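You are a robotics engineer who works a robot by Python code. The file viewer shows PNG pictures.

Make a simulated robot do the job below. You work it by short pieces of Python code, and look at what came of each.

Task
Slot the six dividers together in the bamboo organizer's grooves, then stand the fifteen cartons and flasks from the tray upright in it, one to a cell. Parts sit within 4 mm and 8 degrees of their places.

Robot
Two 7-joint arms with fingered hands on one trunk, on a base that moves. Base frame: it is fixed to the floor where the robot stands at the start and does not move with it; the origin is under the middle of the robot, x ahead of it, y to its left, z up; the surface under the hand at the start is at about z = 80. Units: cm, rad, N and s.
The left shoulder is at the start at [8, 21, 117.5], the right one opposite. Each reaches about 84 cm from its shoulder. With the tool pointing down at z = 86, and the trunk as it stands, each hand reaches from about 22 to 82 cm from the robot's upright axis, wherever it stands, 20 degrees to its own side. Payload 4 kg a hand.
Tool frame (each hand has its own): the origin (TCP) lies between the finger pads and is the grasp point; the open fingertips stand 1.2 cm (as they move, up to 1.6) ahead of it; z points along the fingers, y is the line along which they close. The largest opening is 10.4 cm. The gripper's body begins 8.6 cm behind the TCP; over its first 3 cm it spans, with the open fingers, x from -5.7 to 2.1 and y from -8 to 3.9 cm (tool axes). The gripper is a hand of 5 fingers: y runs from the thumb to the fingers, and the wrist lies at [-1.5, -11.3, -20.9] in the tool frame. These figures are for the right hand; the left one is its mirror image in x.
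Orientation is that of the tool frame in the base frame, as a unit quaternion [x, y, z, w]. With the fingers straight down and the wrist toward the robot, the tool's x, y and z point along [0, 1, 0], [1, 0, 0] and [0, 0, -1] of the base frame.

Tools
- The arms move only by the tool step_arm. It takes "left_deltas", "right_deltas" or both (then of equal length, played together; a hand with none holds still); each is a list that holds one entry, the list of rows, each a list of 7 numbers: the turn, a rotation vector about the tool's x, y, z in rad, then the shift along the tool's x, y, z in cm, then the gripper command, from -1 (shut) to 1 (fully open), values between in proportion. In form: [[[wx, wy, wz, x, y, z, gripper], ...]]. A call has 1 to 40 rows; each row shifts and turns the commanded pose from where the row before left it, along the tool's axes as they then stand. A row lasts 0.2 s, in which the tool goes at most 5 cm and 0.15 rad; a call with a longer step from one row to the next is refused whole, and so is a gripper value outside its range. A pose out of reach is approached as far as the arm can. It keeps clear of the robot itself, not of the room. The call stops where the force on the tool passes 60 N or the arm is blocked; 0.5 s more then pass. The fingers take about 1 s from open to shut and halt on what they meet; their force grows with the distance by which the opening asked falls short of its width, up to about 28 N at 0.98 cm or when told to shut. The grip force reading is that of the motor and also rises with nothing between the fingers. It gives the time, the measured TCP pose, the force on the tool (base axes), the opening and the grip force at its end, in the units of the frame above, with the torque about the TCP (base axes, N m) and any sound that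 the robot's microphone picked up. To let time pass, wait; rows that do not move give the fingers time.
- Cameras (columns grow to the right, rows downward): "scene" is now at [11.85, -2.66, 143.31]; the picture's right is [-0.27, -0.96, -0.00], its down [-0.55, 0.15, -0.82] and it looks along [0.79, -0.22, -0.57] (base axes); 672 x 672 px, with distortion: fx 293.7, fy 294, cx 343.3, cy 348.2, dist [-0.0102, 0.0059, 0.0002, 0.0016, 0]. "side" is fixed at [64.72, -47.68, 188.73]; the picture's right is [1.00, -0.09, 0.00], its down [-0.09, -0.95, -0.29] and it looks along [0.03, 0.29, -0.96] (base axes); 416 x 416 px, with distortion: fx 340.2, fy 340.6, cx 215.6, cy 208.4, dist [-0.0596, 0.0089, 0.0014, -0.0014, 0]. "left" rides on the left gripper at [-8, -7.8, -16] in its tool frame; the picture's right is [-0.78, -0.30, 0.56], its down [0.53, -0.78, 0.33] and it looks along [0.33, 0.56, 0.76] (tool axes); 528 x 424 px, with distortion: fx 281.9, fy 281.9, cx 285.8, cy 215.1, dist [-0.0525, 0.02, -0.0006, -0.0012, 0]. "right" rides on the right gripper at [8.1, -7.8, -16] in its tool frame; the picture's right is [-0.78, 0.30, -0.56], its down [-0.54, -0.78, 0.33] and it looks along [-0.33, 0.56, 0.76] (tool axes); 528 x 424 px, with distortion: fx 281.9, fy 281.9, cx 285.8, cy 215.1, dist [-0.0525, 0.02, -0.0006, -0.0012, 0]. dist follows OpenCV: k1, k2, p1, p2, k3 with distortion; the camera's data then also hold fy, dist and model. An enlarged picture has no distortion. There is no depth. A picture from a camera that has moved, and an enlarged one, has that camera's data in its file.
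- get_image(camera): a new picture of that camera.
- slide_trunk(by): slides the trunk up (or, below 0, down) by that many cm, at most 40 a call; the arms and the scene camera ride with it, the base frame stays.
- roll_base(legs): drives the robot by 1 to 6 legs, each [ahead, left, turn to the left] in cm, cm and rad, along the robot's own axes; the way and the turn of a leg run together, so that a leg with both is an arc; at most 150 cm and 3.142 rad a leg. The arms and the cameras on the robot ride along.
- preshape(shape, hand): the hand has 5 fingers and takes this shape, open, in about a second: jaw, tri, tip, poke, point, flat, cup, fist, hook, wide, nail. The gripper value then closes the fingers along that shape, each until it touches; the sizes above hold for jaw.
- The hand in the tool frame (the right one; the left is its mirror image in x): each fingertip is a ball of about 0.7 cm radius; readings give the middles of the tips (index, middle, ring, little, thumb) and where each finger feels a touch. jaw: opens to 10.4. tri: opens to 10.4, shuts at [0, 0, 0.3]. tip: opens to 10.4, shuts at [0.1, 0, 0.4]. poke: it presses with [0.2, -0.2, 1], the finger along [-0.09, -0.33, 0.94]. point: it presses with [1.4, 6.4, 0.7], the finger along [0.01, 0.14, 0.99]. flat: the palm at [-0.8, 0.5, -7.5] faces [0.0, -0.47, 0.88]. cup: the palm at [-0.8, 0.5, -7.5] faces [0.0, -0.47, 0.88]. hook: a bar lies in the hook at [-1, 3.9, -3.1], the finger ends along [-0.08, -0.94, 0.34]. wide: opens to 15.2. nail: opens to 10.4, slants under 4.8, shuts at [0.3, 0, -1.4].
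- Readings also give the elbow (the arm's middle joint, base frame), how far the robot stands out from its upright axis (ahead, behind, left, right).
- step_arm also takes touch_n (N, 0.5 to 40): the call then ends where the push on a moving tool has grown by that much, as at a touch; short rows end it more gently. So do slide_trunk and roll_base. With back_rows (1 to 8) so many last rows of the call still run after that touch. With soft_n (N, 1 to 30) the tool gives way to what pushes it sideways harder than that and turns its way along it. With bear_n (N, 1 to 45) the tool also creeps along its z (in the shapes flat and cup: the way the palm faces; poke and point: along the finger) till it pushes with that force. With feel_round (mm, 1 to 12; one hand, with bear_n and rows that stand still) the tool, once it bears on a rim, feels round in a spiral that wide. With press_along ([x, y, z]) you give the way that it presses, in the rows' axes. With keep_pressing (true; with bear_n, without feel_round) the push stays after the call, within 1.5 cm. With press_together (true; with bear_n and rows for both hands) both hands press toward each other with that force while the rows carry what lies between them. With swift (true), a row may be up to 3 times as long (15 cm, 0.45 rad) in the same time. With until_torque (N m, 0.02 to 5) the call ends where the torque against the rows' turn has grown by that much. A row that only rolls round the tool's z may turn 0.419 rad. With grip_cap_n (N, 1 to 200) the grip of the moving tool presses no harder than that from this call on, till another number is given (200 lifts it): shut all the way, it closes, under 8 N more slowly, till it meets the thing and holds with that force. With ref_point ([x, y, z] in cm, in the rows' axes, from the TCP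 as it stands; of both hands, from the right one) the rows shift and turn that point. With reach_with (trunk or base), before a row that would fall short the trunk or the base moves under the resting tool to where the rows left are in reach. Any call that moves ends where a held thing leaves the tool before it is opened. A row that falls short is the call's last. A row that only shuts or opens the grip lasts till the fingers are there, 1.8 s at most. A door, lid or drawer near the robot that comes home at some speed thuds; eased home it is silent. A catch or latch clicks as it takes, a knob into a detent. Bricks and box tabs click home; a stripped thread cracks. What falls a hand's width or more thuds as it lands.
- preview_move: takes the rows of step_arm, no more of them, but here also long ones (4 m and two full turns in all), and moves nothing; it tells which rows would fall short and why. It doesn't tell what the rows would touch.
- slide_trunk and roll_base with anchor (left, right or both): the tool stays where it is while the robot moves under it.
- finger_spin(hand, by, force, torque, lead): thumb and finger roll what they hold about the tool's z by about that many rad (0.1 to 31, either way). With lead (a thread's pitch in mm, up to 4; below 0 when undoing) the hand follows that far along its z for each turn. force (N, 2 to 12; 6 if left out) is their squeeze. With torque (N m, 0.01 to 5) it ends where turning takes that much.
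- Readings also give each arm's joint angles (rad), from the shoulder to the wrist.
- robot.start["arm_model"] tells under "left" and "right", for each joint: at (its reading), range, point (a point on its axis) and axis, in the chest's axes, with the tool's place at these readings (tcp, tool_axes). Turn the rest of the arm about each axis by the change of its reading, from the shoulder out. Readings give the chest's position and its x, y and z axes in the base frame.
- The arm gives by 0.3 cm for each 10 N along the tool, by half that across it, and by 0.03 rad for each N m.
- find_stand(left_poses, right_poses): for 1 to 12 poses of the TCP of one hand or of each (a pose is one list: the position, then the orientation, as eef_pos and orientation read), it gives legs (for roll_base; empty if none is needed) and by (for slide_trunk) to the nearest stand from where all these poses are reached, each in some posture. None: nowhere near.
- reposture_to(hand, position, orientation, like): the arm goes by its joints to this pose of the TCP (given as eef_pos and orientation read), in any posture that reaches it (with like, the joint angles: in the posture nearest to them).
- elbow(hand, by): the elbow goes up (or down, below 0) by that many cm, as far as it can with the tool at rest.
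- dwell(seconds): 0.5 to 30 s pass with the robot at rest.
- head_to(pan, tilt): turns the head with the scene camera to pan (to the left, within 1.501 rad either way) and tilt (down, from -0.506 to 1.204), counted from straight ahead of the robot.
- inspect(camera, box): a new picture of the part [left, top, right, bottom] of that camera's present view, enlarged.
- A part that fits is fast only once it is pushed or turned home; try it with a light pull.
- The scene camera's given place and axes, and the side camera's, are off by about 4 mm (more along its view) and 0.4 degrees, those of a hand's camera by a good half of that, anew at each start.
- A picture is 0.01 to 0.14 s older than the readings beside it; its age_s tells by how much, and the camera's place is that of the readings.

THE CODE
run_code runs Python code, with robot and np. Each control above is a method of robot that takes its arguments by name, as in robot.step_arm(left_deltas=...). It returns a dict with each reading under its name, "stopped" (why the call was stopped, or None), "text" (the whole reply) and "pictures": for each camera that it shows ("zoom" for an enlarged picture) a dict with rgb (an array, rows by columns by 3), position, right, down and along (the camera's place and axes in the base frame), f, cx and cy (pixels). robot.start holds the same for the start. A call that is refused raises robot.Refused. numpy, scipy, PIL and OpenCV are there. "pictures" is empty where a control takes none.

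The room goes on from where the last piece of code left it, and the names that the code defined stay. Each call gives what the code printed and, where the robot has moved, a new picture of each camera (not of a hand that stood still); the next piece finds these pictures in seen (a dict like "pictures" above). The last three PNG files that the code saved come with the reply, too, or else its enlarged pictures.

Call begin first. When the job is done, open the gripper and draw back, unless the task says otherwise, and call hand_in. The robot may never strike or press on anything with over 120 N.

Request:
begin()

```text
The code runs in /workdir/runs/start0.
time_s: 0.0
left_eef_pos: [42.82, -0.97, 104.97]
left_orientation: [0.707, 0.707, 0.0, -0.001]
left_contact_force: [-0.7, 0.7, 0.1]
left_torque: [0.01, -0.05, 0.0]
left_gripper_width: 10.35
left_grip_force: 0.0
left_shape: jaw
left_fingertips: [[-0.65, 5.84, 0.35], [1.14, 5.89, 0.35], [2.91, 5.99, 0.0], [4.28, 5.67, -1.91], [0.05, -5.9, 0.18]]
left_joint angles: [-1.075, 0.96, 0.431, 1.887, -0.862, -2.012, 0.026]
left_elbow: [18.51, 0.08, 98.81]
right_eef_pos: [35.07, -42.08, 110.99]
right_orientation: [0.707, 0.708, -0.001, -0.001]
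right_contact_force: [-0.7, -0.4, 0.1]
right_torque: [0.0, 0.0, 0.0]
right_gripper_width: 10.37
right_grip_force: 0.0
right_shape: jaw
right_fingertips: [[0.54, 5.8, 0.25], [-1.07, 5.88, 0.38], [-2.82, 5.88, 0.05], [-4.27, 5.69, -1.83], [-0.01, -5.95, 0.23]]
right_joint angles: [1.457, 1.215, -0.525, 1.934, 1.344, -2.012, 0.115]
right_elbow: [9.98, -48.77, 105.23]
trunk travel left (down, up): [-55.0, 29.0]
robot x, y, heading: [0.08, 0.47, 0.003]
stands out: [50.4, 27.0, 29.8, 55.1]
chest position: [0.28, -0.22, 117.52]
chest axes: [[1.0, 0.0, -0.0018], [0.0, 1.0, 0.0018], [0.0018, -0.0018, 1.0]]
head pan, tilt: [-0.272, 0.607]
at 0 s; pictures: scene, right, left, side
```

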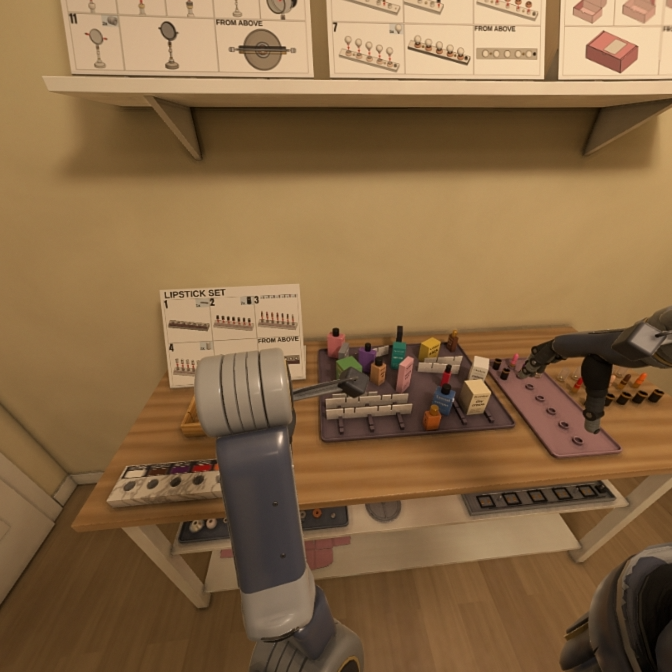

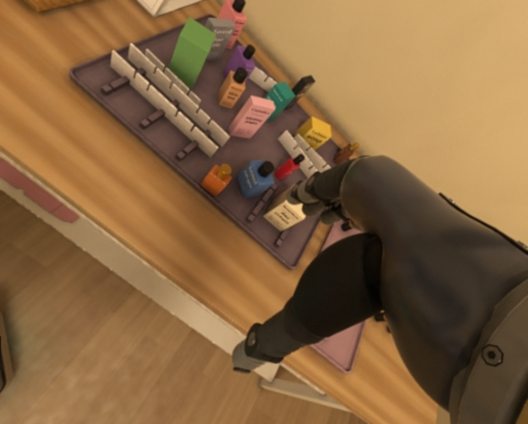

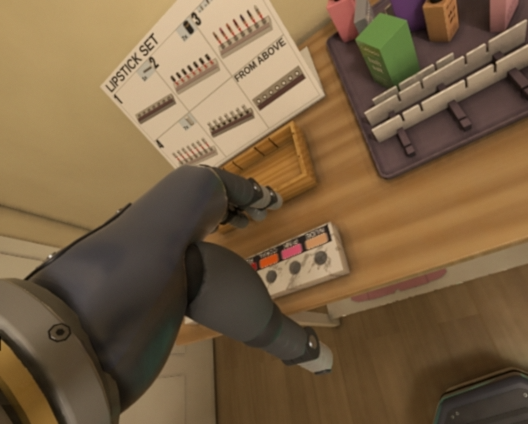

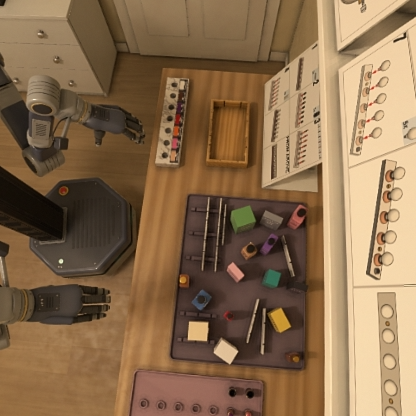

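```python
import time
print(robot.start.keys())
print(robot.start['arm_model'])
from PIL import Image
def save(p,name,scale=1):
    im=Image.fromarray(np.asarray(p['rgb']).astype(np.uint8))
    if scale!=1: im=im.resize((int(im.width*scale),int(im.height*scale)),Image.LANCZOS)
    im.save(name)
r1=robot.inspect(camera='side',box=[160,185,320,375])
r2=robot.inspect(camera='side',box=[185,85,275,175])
r3=robot.inspect(camera='scene',box=[310,310,530,450])
for r in (r1,r2,r3):
    print(r['text']); print({k:v for k,v in r['pictures']['zoom'].items() if k!='rgb'}, r['pictures']['zoom']['rgb'].shape)
```

```text
dict_keys(['stopped', 'text', 'time_s', 'left_eef_pos', 'left_orientation', 'left_contact_force', 'left_torque', 'left_gripper_width', 'left_grip_force', 'left_shape', 'left_fingertips', 'left_joint angles', 'left_elbow', 'right_eef_pos', 'right_orientation', 'right_contact_force', 'right_torque', 'right_gripper_width', 'right_grip_force', 'right_shape', 'right_fingertips', 'right_joint angles', 'right_elbow', 'trunk travel left (down, up)', 'robot x, y, heading', 'stands out', 'chest position', 'chest axes', 'head pan, tilt', 'pictures', 'arm_model'])
{'left': {'at': [-1.07565, 0.96045, 0.43162, 1.88688, -0.86132, -2.01236, 0.02548], 'range': [[-1.8675, 1.8675], [-1.15192, 2.16421], [-2.56563, 2.56563], [0.03491, 2.56563], [-2.86234, 2.86234], [-2.00713, 2.00713], [-3.00197, 3.00197]], 'point': [[7.78, 21.23, 6.98], [7.79, 21.22, -0.02], [11.31, 14.72, -5.16], [18.28, 0.07, -18.64], [21.59, 1.4, -9.51], [31.03, 0.98, 8.57], [35.25, 0.97, 2.99]], 'axis': [[-0.0018, 0.0018, 1.0], [-0.8799, -0.4751, -0.0007], [-0.3903, 0.7221, 0.5712], [-0.6858, -0.6419, 0.3428], [-0.4625, 0.0207, -0.8864], [-0.0205, -0.9997, -0.0127], [-0.6037, 0.0022, 0.7972]], 'slides': [False, False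, False, False, False, False, False], 'tcp': [42.42, -0.58, -12.32], 'tool_axes': [[0.0002, 1.0, -0.0027], [1.0, -0.0002, 0.0024], [0.0024, -0.0027, -1.0]]}, 'right': {'at': [1.45665, 1.21562, -0.52517, 1.93417, 1.34303, -2.01219, 0.11554], 'range': [[-1.8675, 1.8675], [-1.15192, 2.16421], [-2.56563, 2.56563], [0.03491, 2.56563], [-2.86234, 2.86234], [-2.00713, 2.00713], [-3.00197, 3.00197]], 'point': [[7.78, -20.77, 7.06], [7.79, -20.78, 0.06], [8.76, -29.17, -3.05], [9.95, -48.26, -11.94], [13.77, -45.33, -3.4], [23.12, -43.15, 14.6], [27.35, -43.17, 9.02]], 'axis': [[0.0018, -0.0018, -1.0], [-0.9935, -0.114, -0.0015], [0.1074, -0.9321, -0.3459], [-0.8406, -0.271, 0.4691], [0.4581, 0.1067, 0.8825], [0.0919, -0.9931, 0.0723], [0.6037, -0.0022, -0.7972]], 'slides': [False, False, False, False, False, False, False], 'tcp': [34.52, -41.71, -6.3], 'tool_axes': [[-0.0001, 1.0, -0.0028], [1.0, 0.0001, 0.0024], [0.0024, -0.0028, -1.0]]}}
2.15 times; it has an f, cx and cy of its own
{'position': array([ 64.72, -47.68, 188.73]), 'right': array([ 0.9959, -0.0903,  0.    ]), 'down': array([-0.0865, -0.9538, -0.2878]), 'along': array([ 0.026 ,  0.2867, -0.9577]), 'f': 733.1, 'cx': 153.6, 'cy': 50.8, 'age_s': 0.106} (416, 416, 3)
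4.55 times; it has an f, cx and cy of its own
{'position': array([ 64.72, -47.68, 188.73]), 'right': array([ 0.9959, -0.0903,  0.    ]), 'down': array([-0.0865, -0.9538, -0.2878]), 'along': array([ 0.026 ,  0.2867, -0.9577]), 'f': 1549.0, 'cx': 141.1, 'cy': 568.0, 'age_s': 0.106} (416, 416, 3)
3.05 times; it has an f, cx and cy of its own
{'position': array([ 11.85,  -2.66, 143.31]), 'right': array([-0.2682, -0.9634, -0.0013]), 'down': array([-0.5514,  0.1546, -0.8198]), 'along': array([ 0.7899, -0.2191, -0.5727]), 'f': 896.6, 'cx': 102.0, 'cy': 238.8, 'age_s': 0.032} (672, 672, 3)
at 0 s; pictures: 002_zoom.png, 003_zoom.png, 004_zoom.png
```

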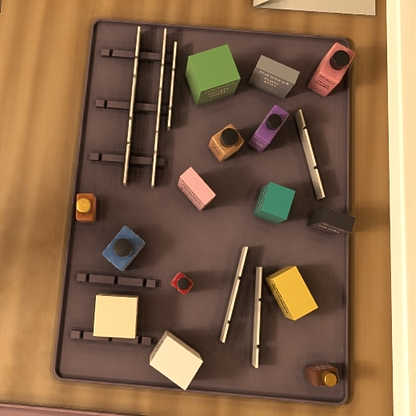

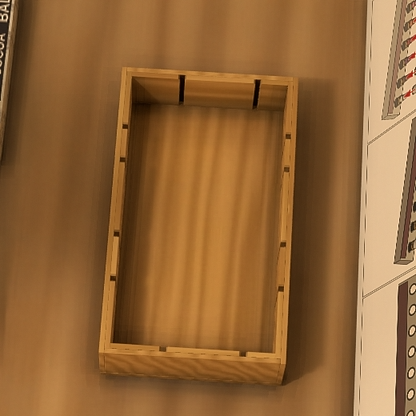

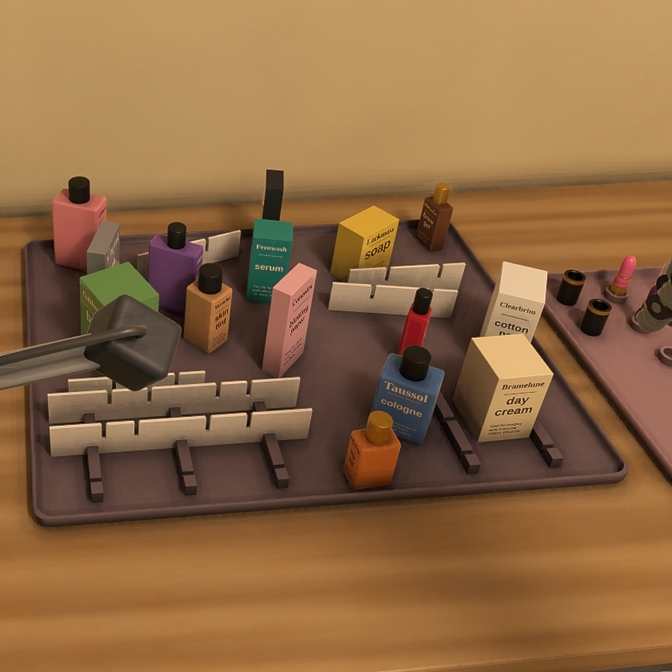

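```python
r1=robot.inspect(camera='scene',box=[315,375,425,440])
r2=robot.inspect(camera='scene',box=[400,330,490,400])
r3=robot.inspect(camera='scene',box=[320,320,410,390])
```

```text
at 0 s; pictures: 005_zoom.png, 006_zoom.png, 007_zoom.png
```

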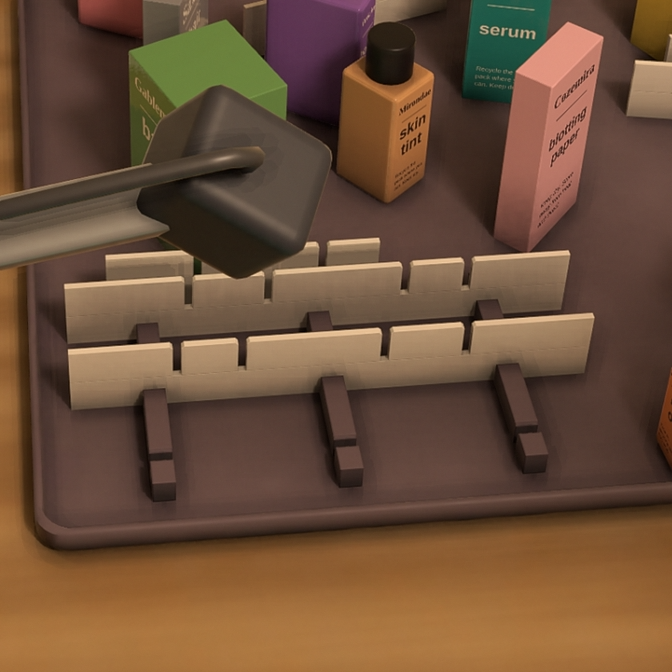

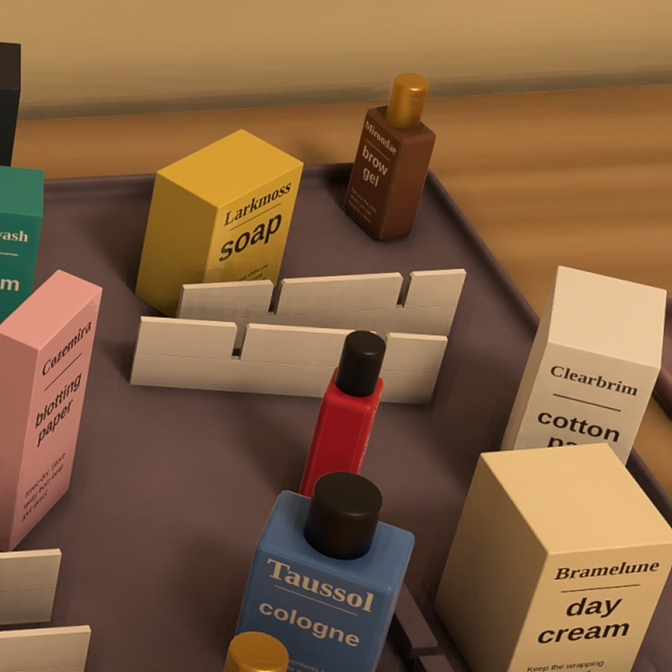

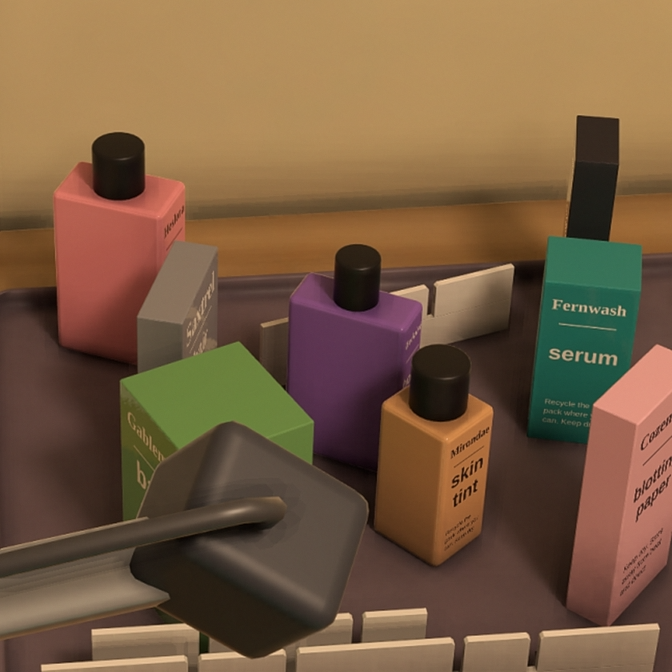

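```python
r=robot.head_to(pan=-0.25,tilt=-0.2)
print(r['text'])
r=robot.get_image(camera='scene'); save(r['pictures']['scene'],'a.png',1.5)
```

```text
time_s: 1.5
left_eef_pos: [42.86, -0.96, 105.01]
left_orientation: [0.707, 0.707, 0.0, -0.001]
left_contact_force: [0.0, 0.7, -0.1]
left_torque: [-0.02, 0.01, -0.02]
left_gripper_width: 10.35
left_grip_force: 0.0
left_shape: jaw
left_fingertips: [[-0.65, 5.84, 0.35], [1.14, 5.89, 0.35], [2.91, 5.99, 0.0], [4.28, 5.67, -1.91], [0.05, -5.9, 0.18]]
left_joint angles: [-1.073, 0.963, 0.431, 1.885, -0.862, -2.014, 0.024]
left_elbow: [18.56, -0.3, 99.27]
right_eef_pos: [35.11, -42.07, 111.0]
right_orientation: [0.707, 0.708, -0.001, -0.001]
right_contact_force: [0.4, 0.4, -0.7]
right_torque: [0.01, -0.01, 0.0]
right_gripper_width: 10.37
right_grip_force: 0.0
right_shape: jaw
right_fingertips: [[0.54, 5.8, 0.25], [-1.07, 5.88, 0.38], [-2.82, 5.88, 0.05], [-4.27, 5.69, -1.83], [-0.01, -5.95, 0.23]]
right_joint angles: [1.456, 1.216, -0.525, 1.932, 1.342, -2.012, 0.117]
right_elbow: [10.24, -48.41, 105.32]
trunk travel left (down, up): [-55.0, 29.0]
robot x, y, heading: [0.08, 0.47, 0.003]
stands out: [50.4, 27.0, 29.8, 55.1]
chest position: [0.27, -0.22, 117.52]
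chest axes: [[1.0, 0.0, -0.0017], [0.0, 1.0, 0.0019], [0.0017, -0.0019, 1.0]]
head pan, tilt: [-0.251, -0.201]
at 2 s; pictures: scene, side, a.png
```

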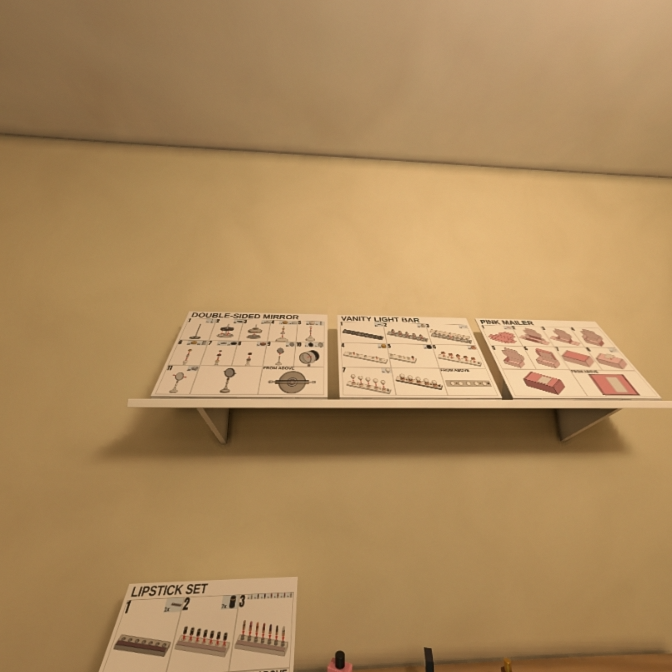

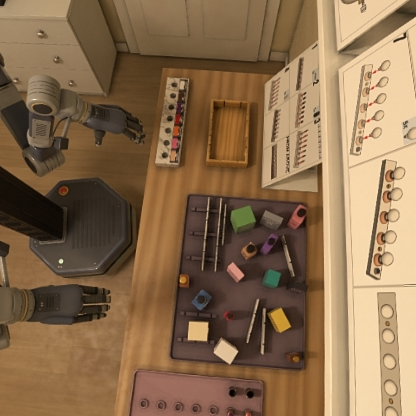

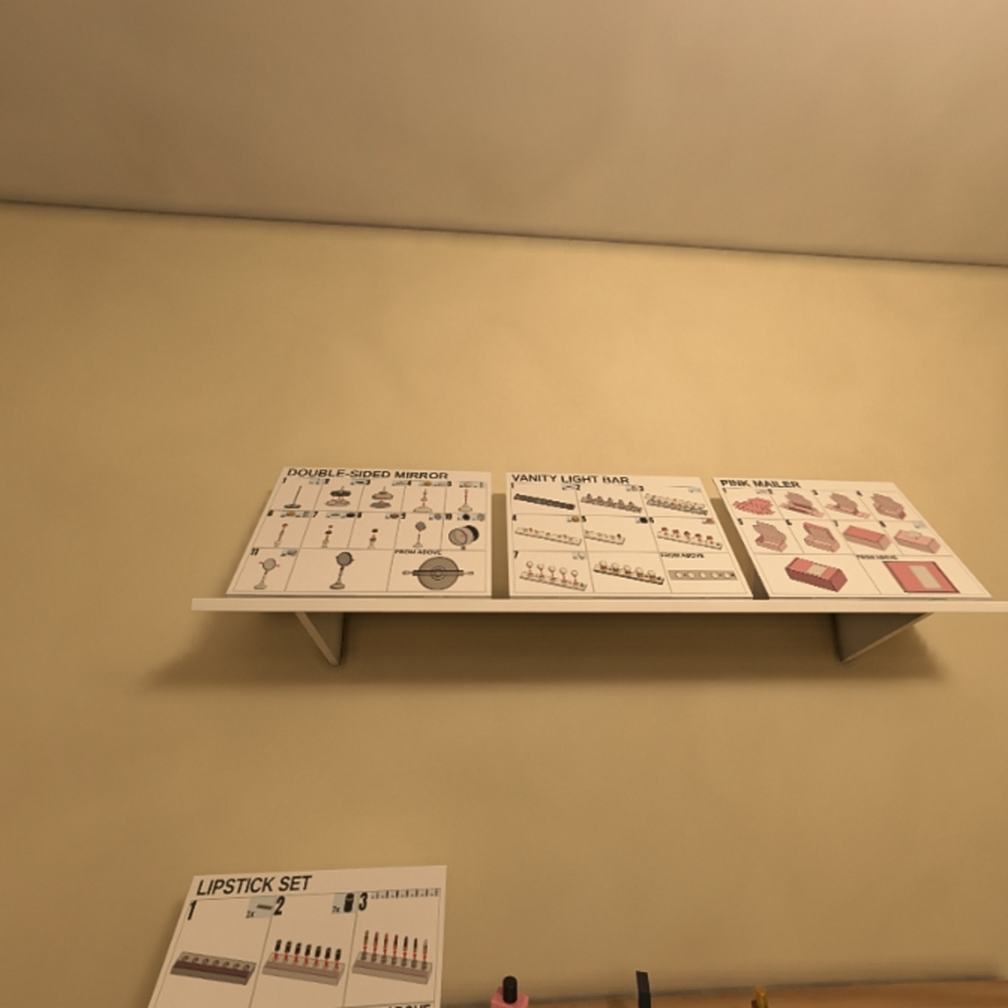

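```python
for i,(p,t) in enumerate([(-1.2,0.3),(1.2,0.3)]):
    robot.head_to(pan=p,tilt=t)
    r=robot.get_image(camera='scene'); save(r['pictures']['scene'],f'a{i}.png')
r=robot.head_to(pan=0.1,tilt=0.8)
```

```text
at 8 s; pictures: scene, side, a0.png, a1.png
```

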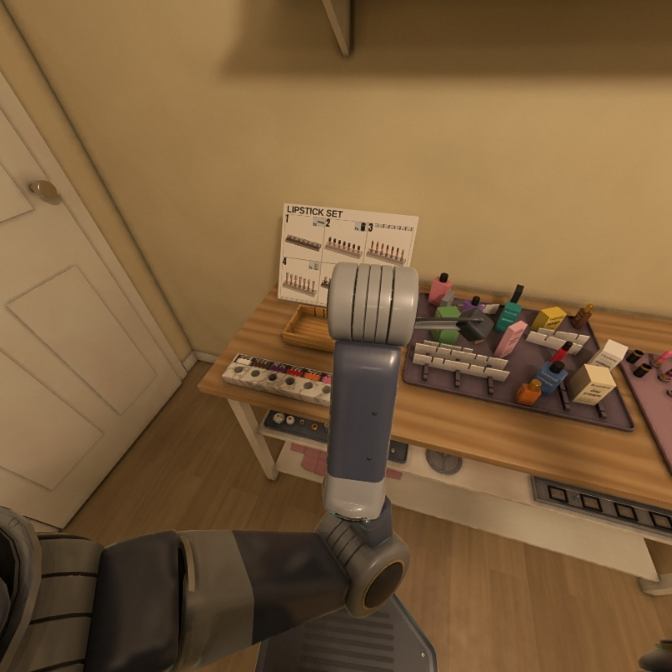

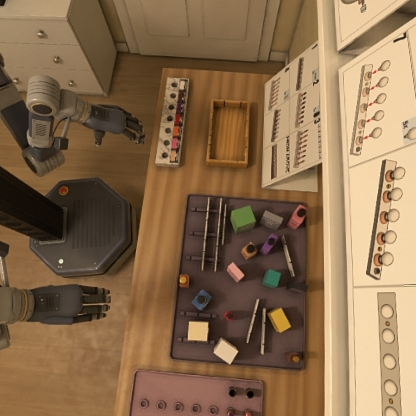

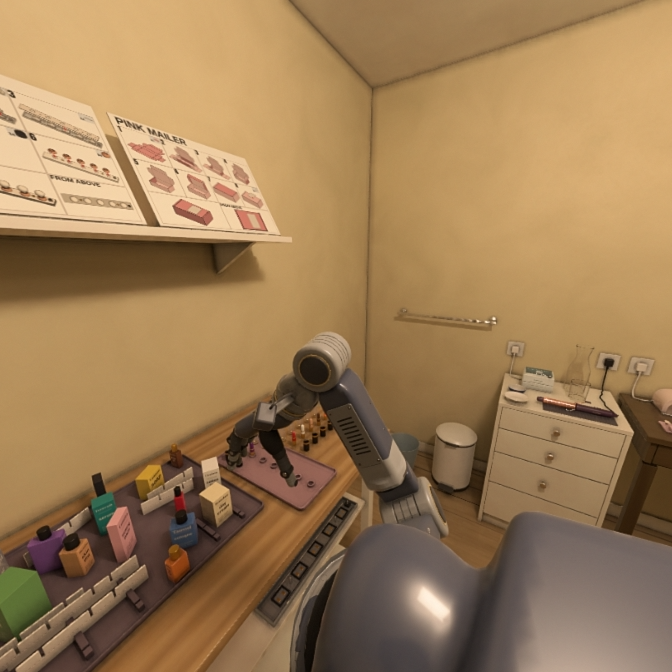

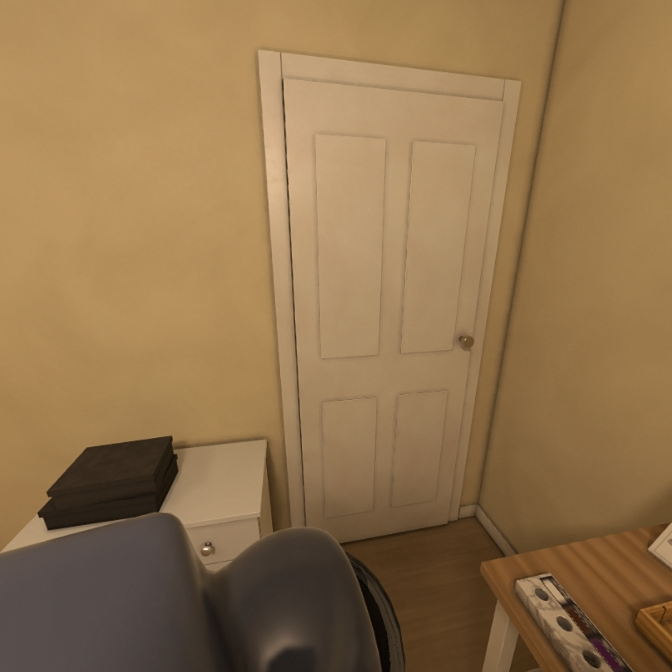

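```python
lib = r'''
import numpy as np, cv2, time, pickle
from PIL import Image, ImageDraw
from scipy.spatial.transform import Rotation as Rot
from scipy.optimize import least_squares
np.set_printoptions(precision=3,suppress=True,linewidth=150)
S={}
GR={'left':1.0,'right':1.0}
def upd(r):
    for k,v in r.items():
        if k not in('pictures','text'): S[k]=v
    return r
def pose(h):
    return np.array(S[h+'_eef_pos'],float), Rot.from_quat(S[h+'_orientation']).as_matrix()
DIST={'scene':(293.7,294,343.3,348.2,[-0.0102,0.0059,0.0002,0.0016,0]),
 'side':(340.2,340.6,215.6,208.4,[-0.0596,0.0089,0.0014,-0.0014,0]),
 'left':(281.9,281.9,285.8,215.1,[-0.0525,0.02,-0.0006,-0.0012,0]),
 'right':(281.9,281.9,285.8,215.1,[-0.0525,0.02,-0.0006,-0.0012,0])}
def camR(p): 
    M=np.array([p['right'],p['down'],p['along']],float)
    u,s,vt=np.linalg.svd(M); return u@vt
def Kd(p):
    K=np.array([[p['f'],0,p['cx']],[0,p.get('fy',p['f']),p['cy']],[0,0,1.]])
    d=np.array(p.get('dist',[0,0,0,0,0]),float)
    return K,d
def proj(p,X):
    X=np.atleast_2d(np.array(X,float)); K,d=Kd(p)
    Xc=(X-np.array(p['position']))@camR(p).T
    uv,_=cv2.projectPoints(Xc,np.zeros(3),np.zeros(3),K,d)
    return uv[:,0,:]
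def ray(p,uv):
    K,d=Kd(p)
    n=cv2.undistortPoints(np.array(uv,float).reshape(-1,1,2),K,d)[:,0,:]
    v=np.c_[n,np.ones(len(n))]@camR(p)
    return v/np.linalg.norm(v,axis=1,keepdims=True)
def onz(p,uv,z):
    v=ray(p,uv); o=np.array(p['position'],float)
    t=(z-o[2])/v[:,2]
    X=o+v*t[:,None]
    return X
def tri(obs):
    A=np.zeros((3,3));b=np.zeros(3)
    for p,uv in obs:
        v=ray(p,uv)[0];o=np.array(p['position'],float)
        M=np.eye(3)-np.outer(v,v);A+=M;b+=M@o
    X=np.linalg.solve(A,b)
    res=[np.linalg.norm(np.cross(X-np.array(p['position']),ray(p,uv)[0])) for p,uv in obs]
    return X,np.array(res)
def save(p,name,scale=1):
    a=p['rgb'] if isinstance(p,dict) else p
    im=Image.fromarray(np.asarray(a).astype(np.uint8))
    if scale!=1: im=im.resize((int(im.width*scale),int(im.height*scale)),Image.LANCZOS)
    im.save(name)
'''
open('lib1.py','w').write(lib); exec(lib)
upd(r)
print({k:v for k,v in seen['scene'].items() if k!='rgb'})
print({k:v for k,v in seen['side'].items() if k!='rgb'})
sd=seen['side']
print('table edge',onz(sd,[[163,68],[148,180],[116,400]],80))
print('org',onz(sd,[[212,100],[250,102],[247,164],[207,162]],84))
print('tray',onz(sd,[[188,195],[310,202],[304,369],[171,358]],81))
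print('card',onz(sd,[[263,188],[265,80]],80))
```

```text
{'position': array([ 11.37,   0.54, 141.69]), 'right': array([ 0.098, -0.995, -0.002]), 'down': array([-0.714, -0.069, -0.697]), 'along': array([ 0.694,  0.07 , -0.717]), 'f': 293.7, 'cx': 343.3, 'cy': 348.2, 'fy': 294.0, 'dist': array([-0.01 ,  0.006,  0.   ,  0.002,  0.   ]), 'model': 'radial', 'age_s': 0.043}
{'position': array([ 64.72, -47.68, 188.73]), 'right': array([ 0.996, -0.09 ,  0.   ]), 'down': array([-0.086, -0.954, -0.288]), 'along': array([ 0.026,  0.287, -0.958]), 'f': 340.2, 'cx': 215.6, 'cy': 208.4, 'fy': 340.6, 'dist': array([-0.06 ,  0.009,  0.001, -0.001,  0.   ]), 'model': 'radial', 'age_s': 0.084}
table edge [[ 52.581  43.078  80.   ]
 [ 45.494  -2.909  80.   ]
 [ 33.651 -70.322  80.   ]]
org [[69.955 24.133 84.   ]
 [83.426 22.115 84.   ]
 [79.455 -1.815 84.   ]
 [66.158  0.11  84.   ]]
tray [[ 58.867  -9.939  81.   ]
 [ 99.296 -16.05   81.   ]
 [ 89.117 -66.765  81.   ]
 [ 50.421 -60.046  81.   ]]
card [[84.404 -9.373 80.   ]
 [91.07  34.036 80.   ]]
at 8 s; pictures: none, as the robot has not moved
```

```python
lib = r'''
def Rz(a): return Rot.from_euler('z',a).as_matrix()
def Rx(a): return Rot.from_euler('x',a).as_matrix()
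def Ry(a): return Rot.from_euler('y',a).as_matrix()
R0=np.array([[0,1,0],[1,0,0],[0,0,-1.]]).T
def Rdown(yaw_deg,pitch_deg=0,roll_deg=0):
    # yaw: direction of tool y (thumb->fingers) in base; pitch about tool x; roll about tool y
    return Rz(np.radians(yaw_deg))@R0@Rx(np.radians(pitch_deg))@Ry(np.radians(roll_deg))
def quat(R): return Rot.from_matrix(R).as_quat().tolist()
def mkrows(p0,Ra,p1,Rb,g,lin=3.0,ang=0.12,n=None):
    rv=Rot.from_matrix(Ra.T@Rb).as_rotvec()
    if n is None: n=int(max(1,np.ceil(np.linalg.norm(p1-p0)/lin-1e-6),np.ceil(np.linalg.norm(rv)/ang-1e-6)))
    rows=[];R=Ra.copy();dR=Rot.from_rotvec(rv/n).as_matrix()
    for i in range(n):
        t=R.T@((p1-p0)/n)
        rows.append([*map(float,rv/n),*map(float,t),float(g)])
        R=R@dR
    return rows
def brief(h,r=None):
    p,R=pose(h)
    yaw=np.degrees(np.arctan2(R[1,1],R[0,1]))
    print(h,'p',p,'yaw %.1f'%yaw,'z',R[:,2],'F',S[h+'_contact_force'],'w',S[h+'_gripper_width'],'gf',S[h+'_grip_force'],'stop',S.get('stopped'), ('SOUND:'+str([l for l in r['text'].split('\n') if 'sound' in l.lower() or 'heard' in l.lower()]) if r is not None and ('sound' in r['text'].lower() or 'heard' in r['text'].lower()) else ''))
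def step(h,rows,**kw):
    r=upd(robot.step_arm(**{h+'_deltas':[rows]},**kw))
    GR[h]=rows[-1][6]
    return r
def move(h,p=None,R=None,g=None,lin=3.0,ang=0.12,quiet=False,**kw):
    p0,Ra=pose(h)
    p=p0 if p is None else np.array(p,float); R=Ra if R is None else R
    g=GR[h] if g is None else g
    rows=mkrows(p0,Ra,p,R,g,lin,ang)
    for i in range(0,len(rows),40):
        r=step(h,rows[i:i+40],**kw)
        if r['stopped']: break
    p1,R1=pose(h)
    e=np.linalg.norm(p1-p); ea=np.degrees(np.linalg.norm(Rot.from_matrix(R1.T@R).as_rotvec()))
    if not quiet or r['stopped'] or e>0.5 or ea>2:
        brief(h,r); print('   err',p1-p,'ang %.2f'%ea)
    return r
def prev(h,wps):
    p0,Ra=pose(h);rows=[]
    for p,R in wps:
        p=np.array(p,float)
        rows+=mkrows(p0,Ra,p,R,GR[h],lin=10,ang=0.3);p0,Ra=p,R
    r=robot.preview_move(**{h+'_deltas':[rows]})
    return r
'''
open('lib2.py','w').write(lib); exec(lib)
r=upd(robot.slide_trunk(by=12)); brief('left'); brief('right')
print(prev('left',[([35,40,118],Rdown(0))])['text'])
```

```text
left p [ 42.92  -1.03 116.92] yaw 0.0 z [-0.001  0.001 -1.   ] F [-0.5, -0.5, -0.4] w 10.35 gf 0.0 stop None 
right p [ 34.85 -42.08 122.83] yaw 0.1 z [-0.003 -0.    -1.   ] F [0.0, -0.5, 0.3] w 10.37 gf 0.1 stop None 
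every row is in reach
left fingertips at the last pose, as now bent (base frame): [[40.6, 39.6, 117.8], [40.7, 41.3, 117.7], [40.8, 43.0, 118.1], [40.5, 44.5, 120.0], [28.9, 40.2, 117.9]]
at 10 s; pictures: scene, right, left, side
```

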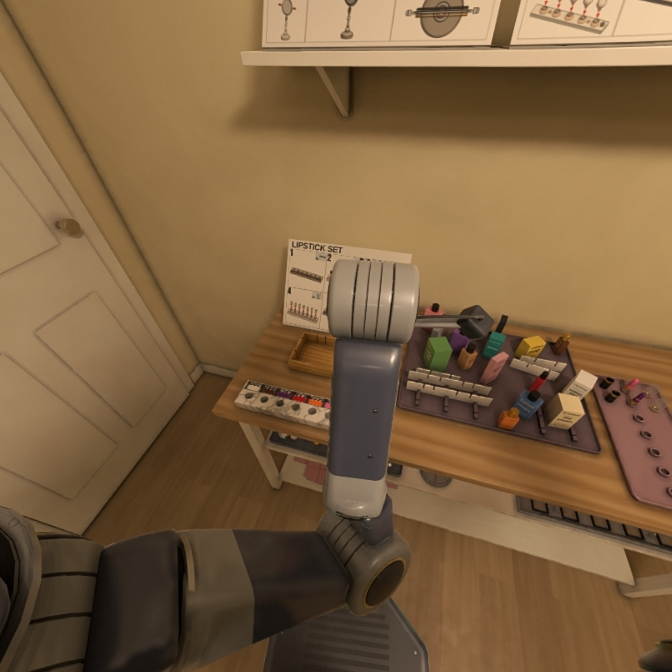

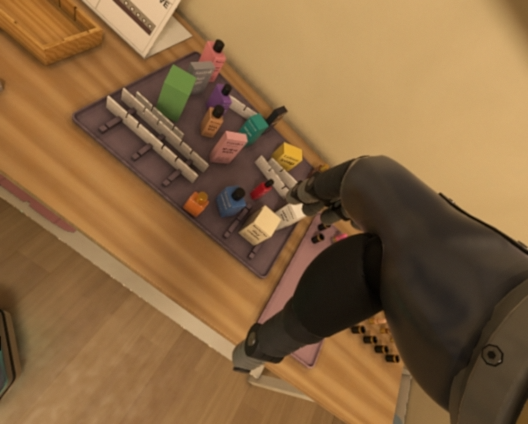

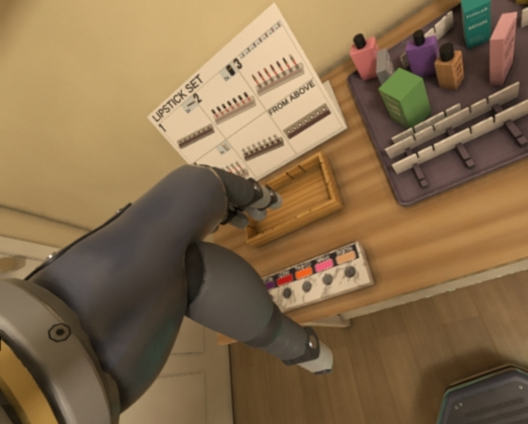

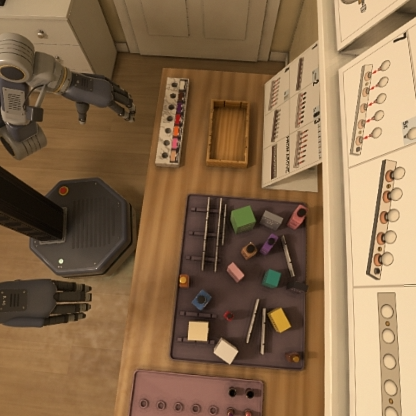

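```python
r=move('left',[36,40,110],Rdown(0))
print(r['text'])
upd(robot.head_to(pan=-0.15,tilt=0.8))
r=robot.get_image(camera='scene'); sc=r['pictures']['scene']
uv=proj(sc,[[73,11,82]]);print(uv)
u,v=uv[0]
r=robot.inspect(camera='scene',box=[int(u-56),int(v-56),int(u+56),int(v+56)])
```

```text
left p [ 35.81  40.28 110.02] yaw 0.0 z [-0.001  0.001 -1.   ] F [-0.6, 0.1, -0.3] w 10.35 gf 0.1 stop None 
   err [-0.19  0.28  0.02] ang 0.11
time_s: 13.7
left_eef_pos: [35.81, 40.28, 110.02]
left_orientation: [0.707, 0.707, 0.0, -0.001]
left_contact_force: [-0.6, 0.1, -0.3]
left_torque: [-0.02, 0.0, 0.02]
left_gripper_width: 10.35
left_grip_force: 0.1
left_shape: jaw
left_fingertips: [[-0.65, 5.84, 0.35], [1.14, 5.89, 0.35], [2.91, 5.99, 0.0], [4.28, 5.67, -1.91], [0.05, -5.9, 0.18]]
left_joint angles: [-0.147, 1.702, 1.578, 2.1, -1.077, -1.735, -1.92]
left_elbow: [36.89, 14.8, 133.27]
right_eef_pos: [34.93, -42.08, 122.98]
right_orientation: [0.707, 0.708, -0.001, -0.001]
right_contact_force: [0.6, 0.2, -0.8]
right_torque: [-0.02, -0.01, -0.01]
right_gripper_width: 10.37
right_grip_force: 0.0
right_shape: jaw
right_fingertips: [[0.54, 5.8, 0.25], [-1.07, 5.88, 0.38], [-2.82, 5.88, 0.05], [-4.27, 5.69, -1.83], [-0.01, -5.95, 0.23]]
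right_joint angles: [1.459, 1.215, -0.525, 1.932, 1.344, -2.012, 0.112]
right_elbow: [10.29, -48.51, 117.23]
left joints allow a turn about the tool's z of: [1.396, -4.363]
trunk travel left (down, up): [-67.0, 17.0]
robot x, y, heading: [0.08, 0.47, 0.003]
stands out: [43.8, 27.0, 46.4, 55.0]
chest position: [0.19, -0.14, 129.46]
chest axes: [[1.0, 0.0, -0.002], [0.0, 1.0, 0.0008], [0.002, -0.0008, 1.0]]
head pan, tilt: [0.098, 0.798]
[[275.287 372.247]]
at 15 s; pictures: scene, left, side, 023_zoom.png
```

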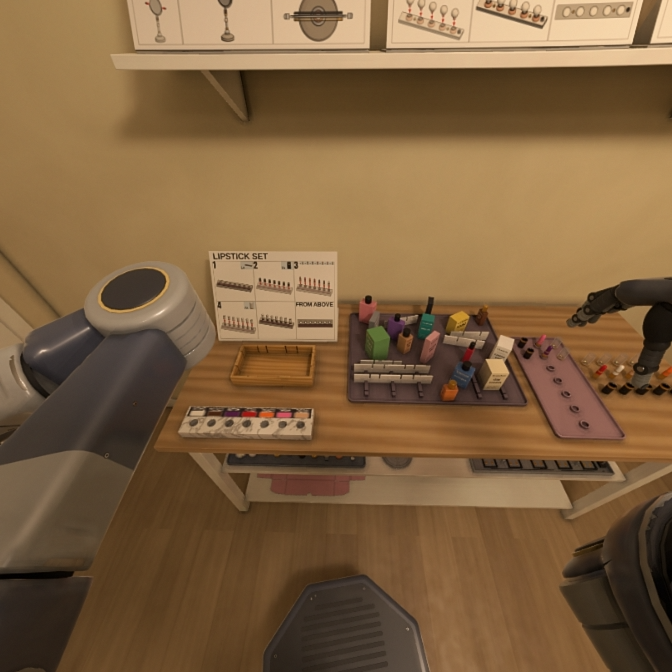

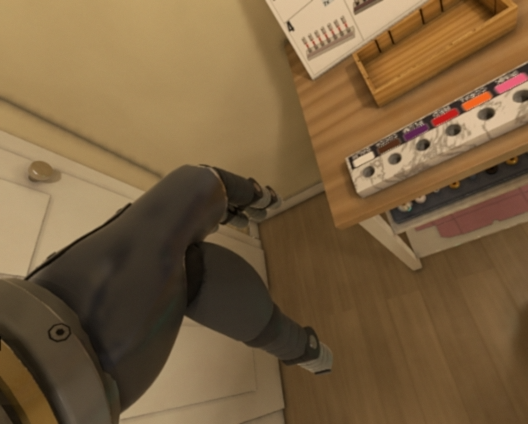

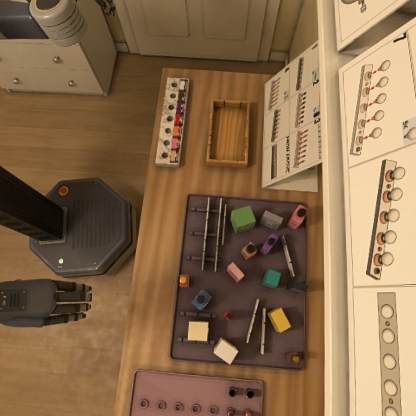

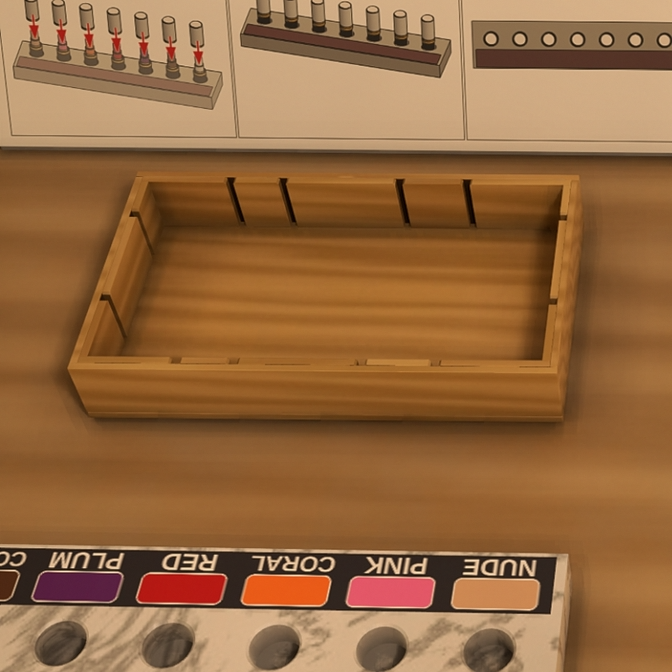

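```python
P={}
P['sc1']=seen['scene']; P['sd']=seen['side']
sc=seen['scene'];sd=seen['side']
print({k:v for k,v in sc.items() if k!='rgb'})
print('table corner',tri([(sc,[155,446]),(sd,[163,68])]))
print('tray FL',tri([(sc,[347,401]),(sd,[188,195])]))
print('tray FR',tri([(sc,[527,404]),(sd,[171,358])]))
print('org',tri([(sc,[230,377]),(sd,[212,100])]))
print('floor leg',onz(sc,[[244,513],[570,518]],0))
print('base front',tri([(sc,[364,576]),(sd,[131,222])]))
for z in (10,15,20,25,30): print(z,onz(sc,[[247,503],[570,507]],z))
for z in (40,45,50,55): print(z,onz(sc,[[224,471],[625,478]],z))
print(onz(sc,[[155,449],[640,460]],78))
r=robot.inspect(camera='scene',box=[140,400,420,672])
```

```text
{'position': array([ 11.38,  -1.35, 153.68]), 'right': array([-0.151, -0.989, -0.   ]), 'down': array([-0.709,  0.108, -0.697]), 'along': array([ 0.689, -0.105, -0.717]), 'f': 293.7, 'cx': 343.3, 'cy': 348.2, 'fy': 294.0, 'dist': array([-0.01 ,  0.006,  0.   ,  0.002,  0.   ]), 'model': 'radial', 'age_s': 0.033}
table corner (array([52.808, 41.606, 81.89 ]), array([0.084, 0.084]))
tray FL (array([59.039, -9.916, 81.627]), array([0.269, 0.269]))
tray FR (array([ 50.299, -60.173,  82.148]), array([0.371, 0.371]))
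org (array([69.97 , 23.423, 85.492]), array([0.271, 0.271]))
floor leg [[  58.613   39.182    0.   ]
 [  33.629 -111.735    0.   ]]
base front (array([26.119, -7.211, 34.651]), array([3.77, 3.77]))
10 [[  59.522   35.524   10.   ]
 [  36.161 -107.558   10.   ]]
15 [[  57.846   34.24    15.   ]
 [  35.299 -103.862   15.   ]]
20 [[  56.171   32.957   20.   ]
 [  34.437 -100.166   20.   ]]
25 [[ 54.496  31.674  25.   ]
 [ 33.574 -96.47   25.   ]]
30 [[ 52.82   30.391  30.   ]
 [ 32.712 -92.774  30.   ]]
40 [[  62.404   37.437   40.   ]
 [  36.995 -112.658   40.   ]]
45 [[  60.16    35.731   45.   ]
 [  35.869 -107.762   45.   ]]
50 [[  57.915   34.025   50.   ]
 [  34.742 -102.867   50.   ]]
55 [[ 55.671  32.319  55.   ]
 [ 33.616 -97.971  55.   ]]
[[ 54.204  43.783  78.   ]
 [ 31.939 -83.05   78.   ]]
at 15 s; pictures: 025_zoom.png
```

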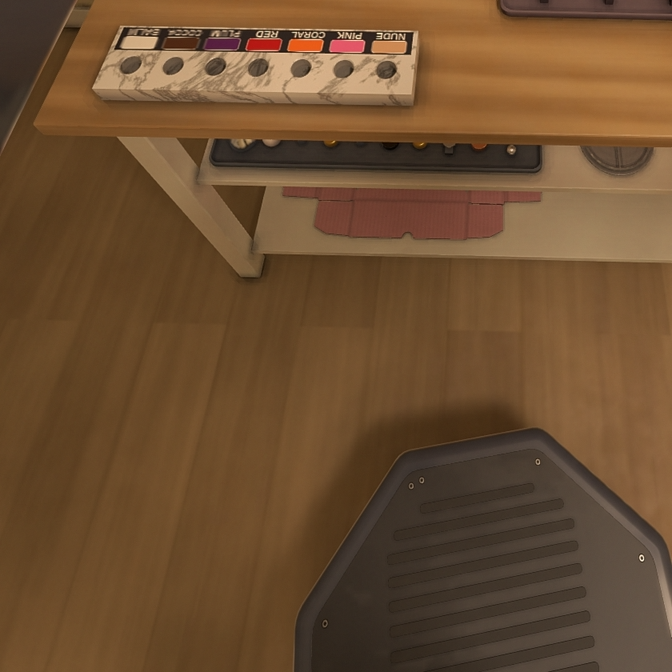

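```python
r=upd(robot.roll_base(legs=[[0,0,-0.177],[16,4,0]]))
print(r['text'])
upd(robot.head_to(pan=0.0,tilt=0.9))
```

```text
time_s: 17.6
left_eef_pos: [58.84, 34.4, 110.05]
left_orientation: [0.767, 0.641, 0.0, 0.0]
left_contact_force: [1.1, -0.2, 0.0]
left_torque: [0.03, 0.02, -0.02]
left_gripper_width: 10.35
left_grip_force: 0.1
left_shape: jaw
left_fingertips: [[-0.65, 5.84, 0.35], [1.14, 5.89, 0.35], [2.91, 5.99, 0.0], [4.28, 5.67, -1.91], [0.05, -5.9, 0.18]]
left_joint angles: [-0.143, 1.702, 1.58, 2.098, -1.073, -1.738, -1.923]
left_elbow: [55.5, 9.13, 133.25]
right_eef_pos: [43.67, -46.44, 122.91]
right_orientation: [0.767, 0.642, -0.001, -0.002]
right_contact_force: [0.1, -1.0, -0.1]
right_torque: [-0.01, 0.02, 0.06]
right_gripper_width: 10.37
right_grip_force: 0.1
right_shape: jaw
right_fingertips: [[0.54, 5.8, 0.25], [-1.07, 5.88, 0.38], [-2.82, 5.88, 0.05], [-4.27, 5.69, -1.83], [-0.01, -5.95, 0.23]]
right_joint angles: [1.457, 1.215, -0.527, 1.93, 1.344, -2.011, 0.112]
right_elbow: [17.93, -48.26, 117.67]
trunk travel left (down, up): [-67.0, 17.0]
robot x, y, heading: [16.38, 1.22, -0.178]
stands out: [44.0, 27.0, 46.5, 55.0]
chest position: [16.89, 1.06, 129.42]
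chest axes: [[0.9844, -0.1759, -0.0034], [0.1759, 0.9844, 0.0005], [0.0033, -0.0011, 1.0]]
head pan, tilt: [-0.152, 0.798]
at 19 s; pictures: scene, right, left, side
```

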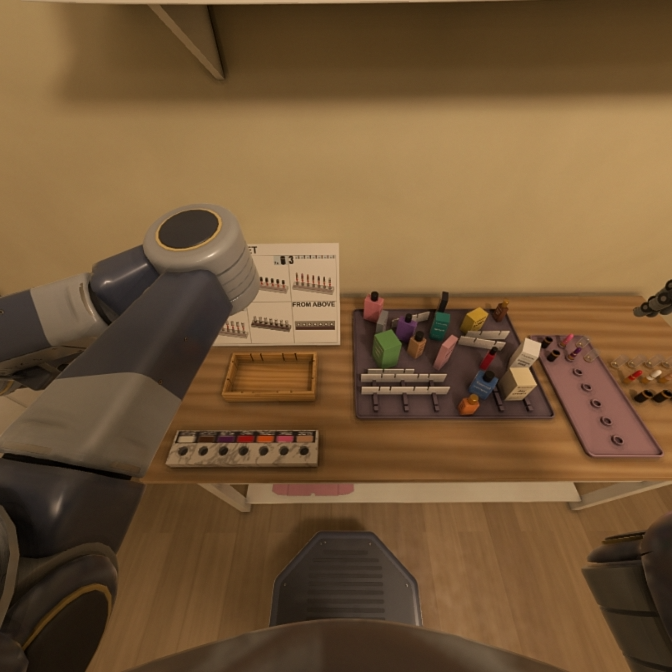

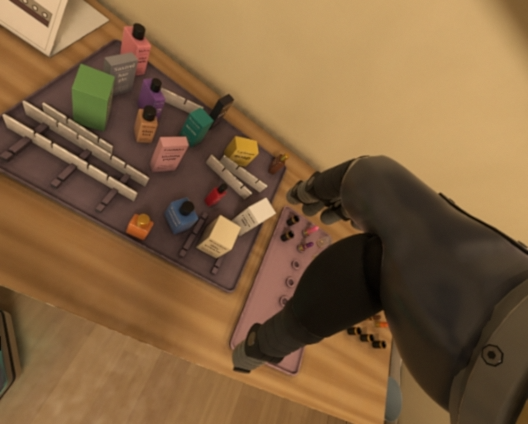

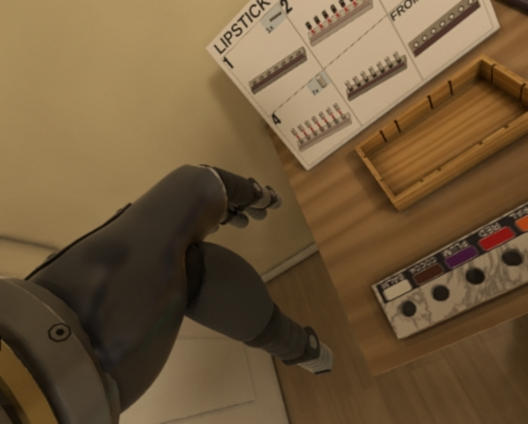

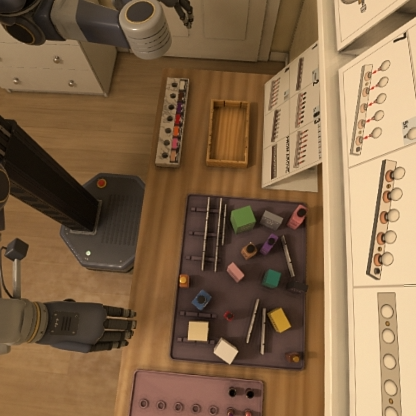

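```python
lib = r'''
TB=Rz(np.radians(10.0))   # base -> table frame
def pose(h):
    return TB@np.array(S[h+'_eef_pos'],float), TB@Rot.from_quat(S[h+'_orientation']).as_matrix()
def tob(p,R): return (TB.T@np.array(p,float)).tolist(), quat(TB.T@R)
CORR={c:np.zeros(6) for c in('scene','side','left','right')}
def wrap(p,cam):
    q=dict(p); q['cam']=cam
    q['pos0']=TB@np.array(p['position'],float)
    M=np.array([p['right'],p['down'],p['along']],float)@TB.T
    u,s,vt=np.linalg.svd(M); q['R0']=u@vt
    if 'dist' in q: q['dist']=np.array(DIST[cam][4])
    for h in('left','right'): q['tool_'+h]=pose(h)
    return cal(q)
def cal(q,c=None):
    c=CORR[q['cam']] if c is None else c
    R=Rot.from_rotvec(c[:3]).as_matrix()@q['R0']
    q['position']=q['pos0']+q['R0'].T@c[3:]
    q['right'],q['down'],q['along']=R
    return q
SZ={'scene':(672,672),'side':(416,416),'left':(528,424),'right':(528,424)}
def full(cam):
    r=robot.get_image(camera=cam); return wrap(r['pictures'][cam],cam)
def zbox(cam,box):
    r=robot.inspect(camera=cam,box=[int(round(b)) for b in box]); return wrap(r['pictures']['zoom'],cam)
def zoom(cam,X,z=4,f=None):
    f=full(cam) if f is None else f
    u,v=proj(f,X)[0];W,H=SZ[cam];w,h=W/z,H/z
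    l=np.clip(u-w/2,0,W-w);t=np.clip(v-h/2,0,H-h)
    return zbox(cam,[l,t,l+w,t+h])
def mosaic(ims,name,cols=2,scale=1):
    ims=[np.asarray(i['rgb'] if isinstance(i,dict) else i).astype(np.uint8) for i in ims]
    H=max(i.shape[0] for i in ims);W=max(i.shape[1] for i in ims)
    rows=(len(ims)+cols-1)//cols
    M=np.zeros((rows*H,cols*W,3),np.uint8)
    for k,i in enumerate(ims): M[(k//cols)*H:(k//cols)*H+i.shape[0],(k%cols)*W:(k%cols)*W+i.shape[1]]=i
    save(M,name,scale)
def rect(p,O,ex,ey,w,h,res):
    # image of the plane O+ex*a+ey*b ; a in[0,w] columns, b in [0,h] rows ; res px/cm
    a,b=np.meshgrid((np.arange(int(w*res))+.5)/res,(np.arange(int(h*res))+.5)/res)
    X=np.array(O,float)+a[...,None]*np.array(ex,float)+b[...,None]*np.array(ey,float)
    Xc=(X-p['position'])@camR(p).T
    K,d=Kd(p); x=Xc[...,0]/Xc[...,2];y=Xc[...,1]/Xc[...,2]
    r2=x*x+y*y; k=1+d[0]*r2+d[1]*r2*r2
    xd=x*k+2*d[2]*x*y+d[3]*(r2+2*x*x); yd=y*k+d[2]*(r2+2*y*y)+2*d[3]*x*y
    u=(K[0,0]*xd+K[0,2]+PXO).astype(np.float32);v=(K[1,1]*yd+K[1,2]+PXO).astype(np.float32)
    u[Xc[...,2]<=0]=-10
    im=np.asarray(p['rgb']).astype(np.uint8)
    ok=(u>=1)&(v>=1)&(u<im.shape[1]-2)&(v<im.shape[0]-2)
    return cv2.remap(im,u,v,cv2.INTER_CUBIC),ok
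PXO=0.0
'''
open('lib3.py','w').write(lib); exec(lib)
upd(robot.dwell(seconds=0.5))
brief('left');brief('right')
t=time.time()
f=full('scene'); print(time.time()-t, f['position'])
z1=zbox('scene',[215,320,327,432]); print(time.time()-t)
z2=zbox('scene',[345,280,457,392]);z3=zbox('scene',[440,280,552,392]);z4=zbox('scene',[345,330,457,442]);z5=zbox('scene',[440,330,552,442])
P['s2']=[z1,z2,z3,z4,z5]
mosaic([z2,z3,z4,z5],'a.png')
print({k:v for k,v in z1.items() if k!='rgb'})
```

```text
left p [ 51.963  44.093 110.09 ] yaw -0.2 z [ 0.004 -0.001 -1.   ] F [0.0, 0.5, -1.5] w 10.35 gf 0.0 stop None 
right p [ 50.87  -38.278 123.   ] yaw -0.1 z [-0.003  0.003 -1.   ] F [0.3, -0.4, 0.5] w 10.37 gf 0.2 stop None 
1.2084686756134033 [ 26.905   3.82  152.87 ]
2.1509130001068115
{'position': array([ 26.905,   3.82 , 152.87 ]), 'right': array([-0.004, -1.   , -0.001]), 'down': array([-0.785,  0.004, -0.62 ]), 'along': array([ 0.62 , -0.002, -0.785]), 'f': 1753.3, 'cx': 769.5, 'cy': 169.7, 'age_s': 0.043, 'cam': 'scene', 'pos0': array([ 26.905,   3.82 , 152.87 ]), 'R0': array([[-0.004, -1.   , -0.001],
       [-0.785,  0.004, -0.62 ],
       [ 0.62 , -0.002, -0.785]]), 'tool_left': (array([ 51.963,  44.093, 110.09 ]), array([[ 0.004,  1.   ,  0.004],
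       [ 1.   , -0.004, -0.001],
       [-0.001,  0.004, -1.   ]])), 'tool_right': (array([ 50.87 , -38.278, 123.   ]), array([[ 0.002,  1.   , -0.003],
       [ 1.   , -0.002,  0.003],
       [ 0.003, -0.003, -1.   ]]))}
at 19 s; pictures: scene, side, a.png
```

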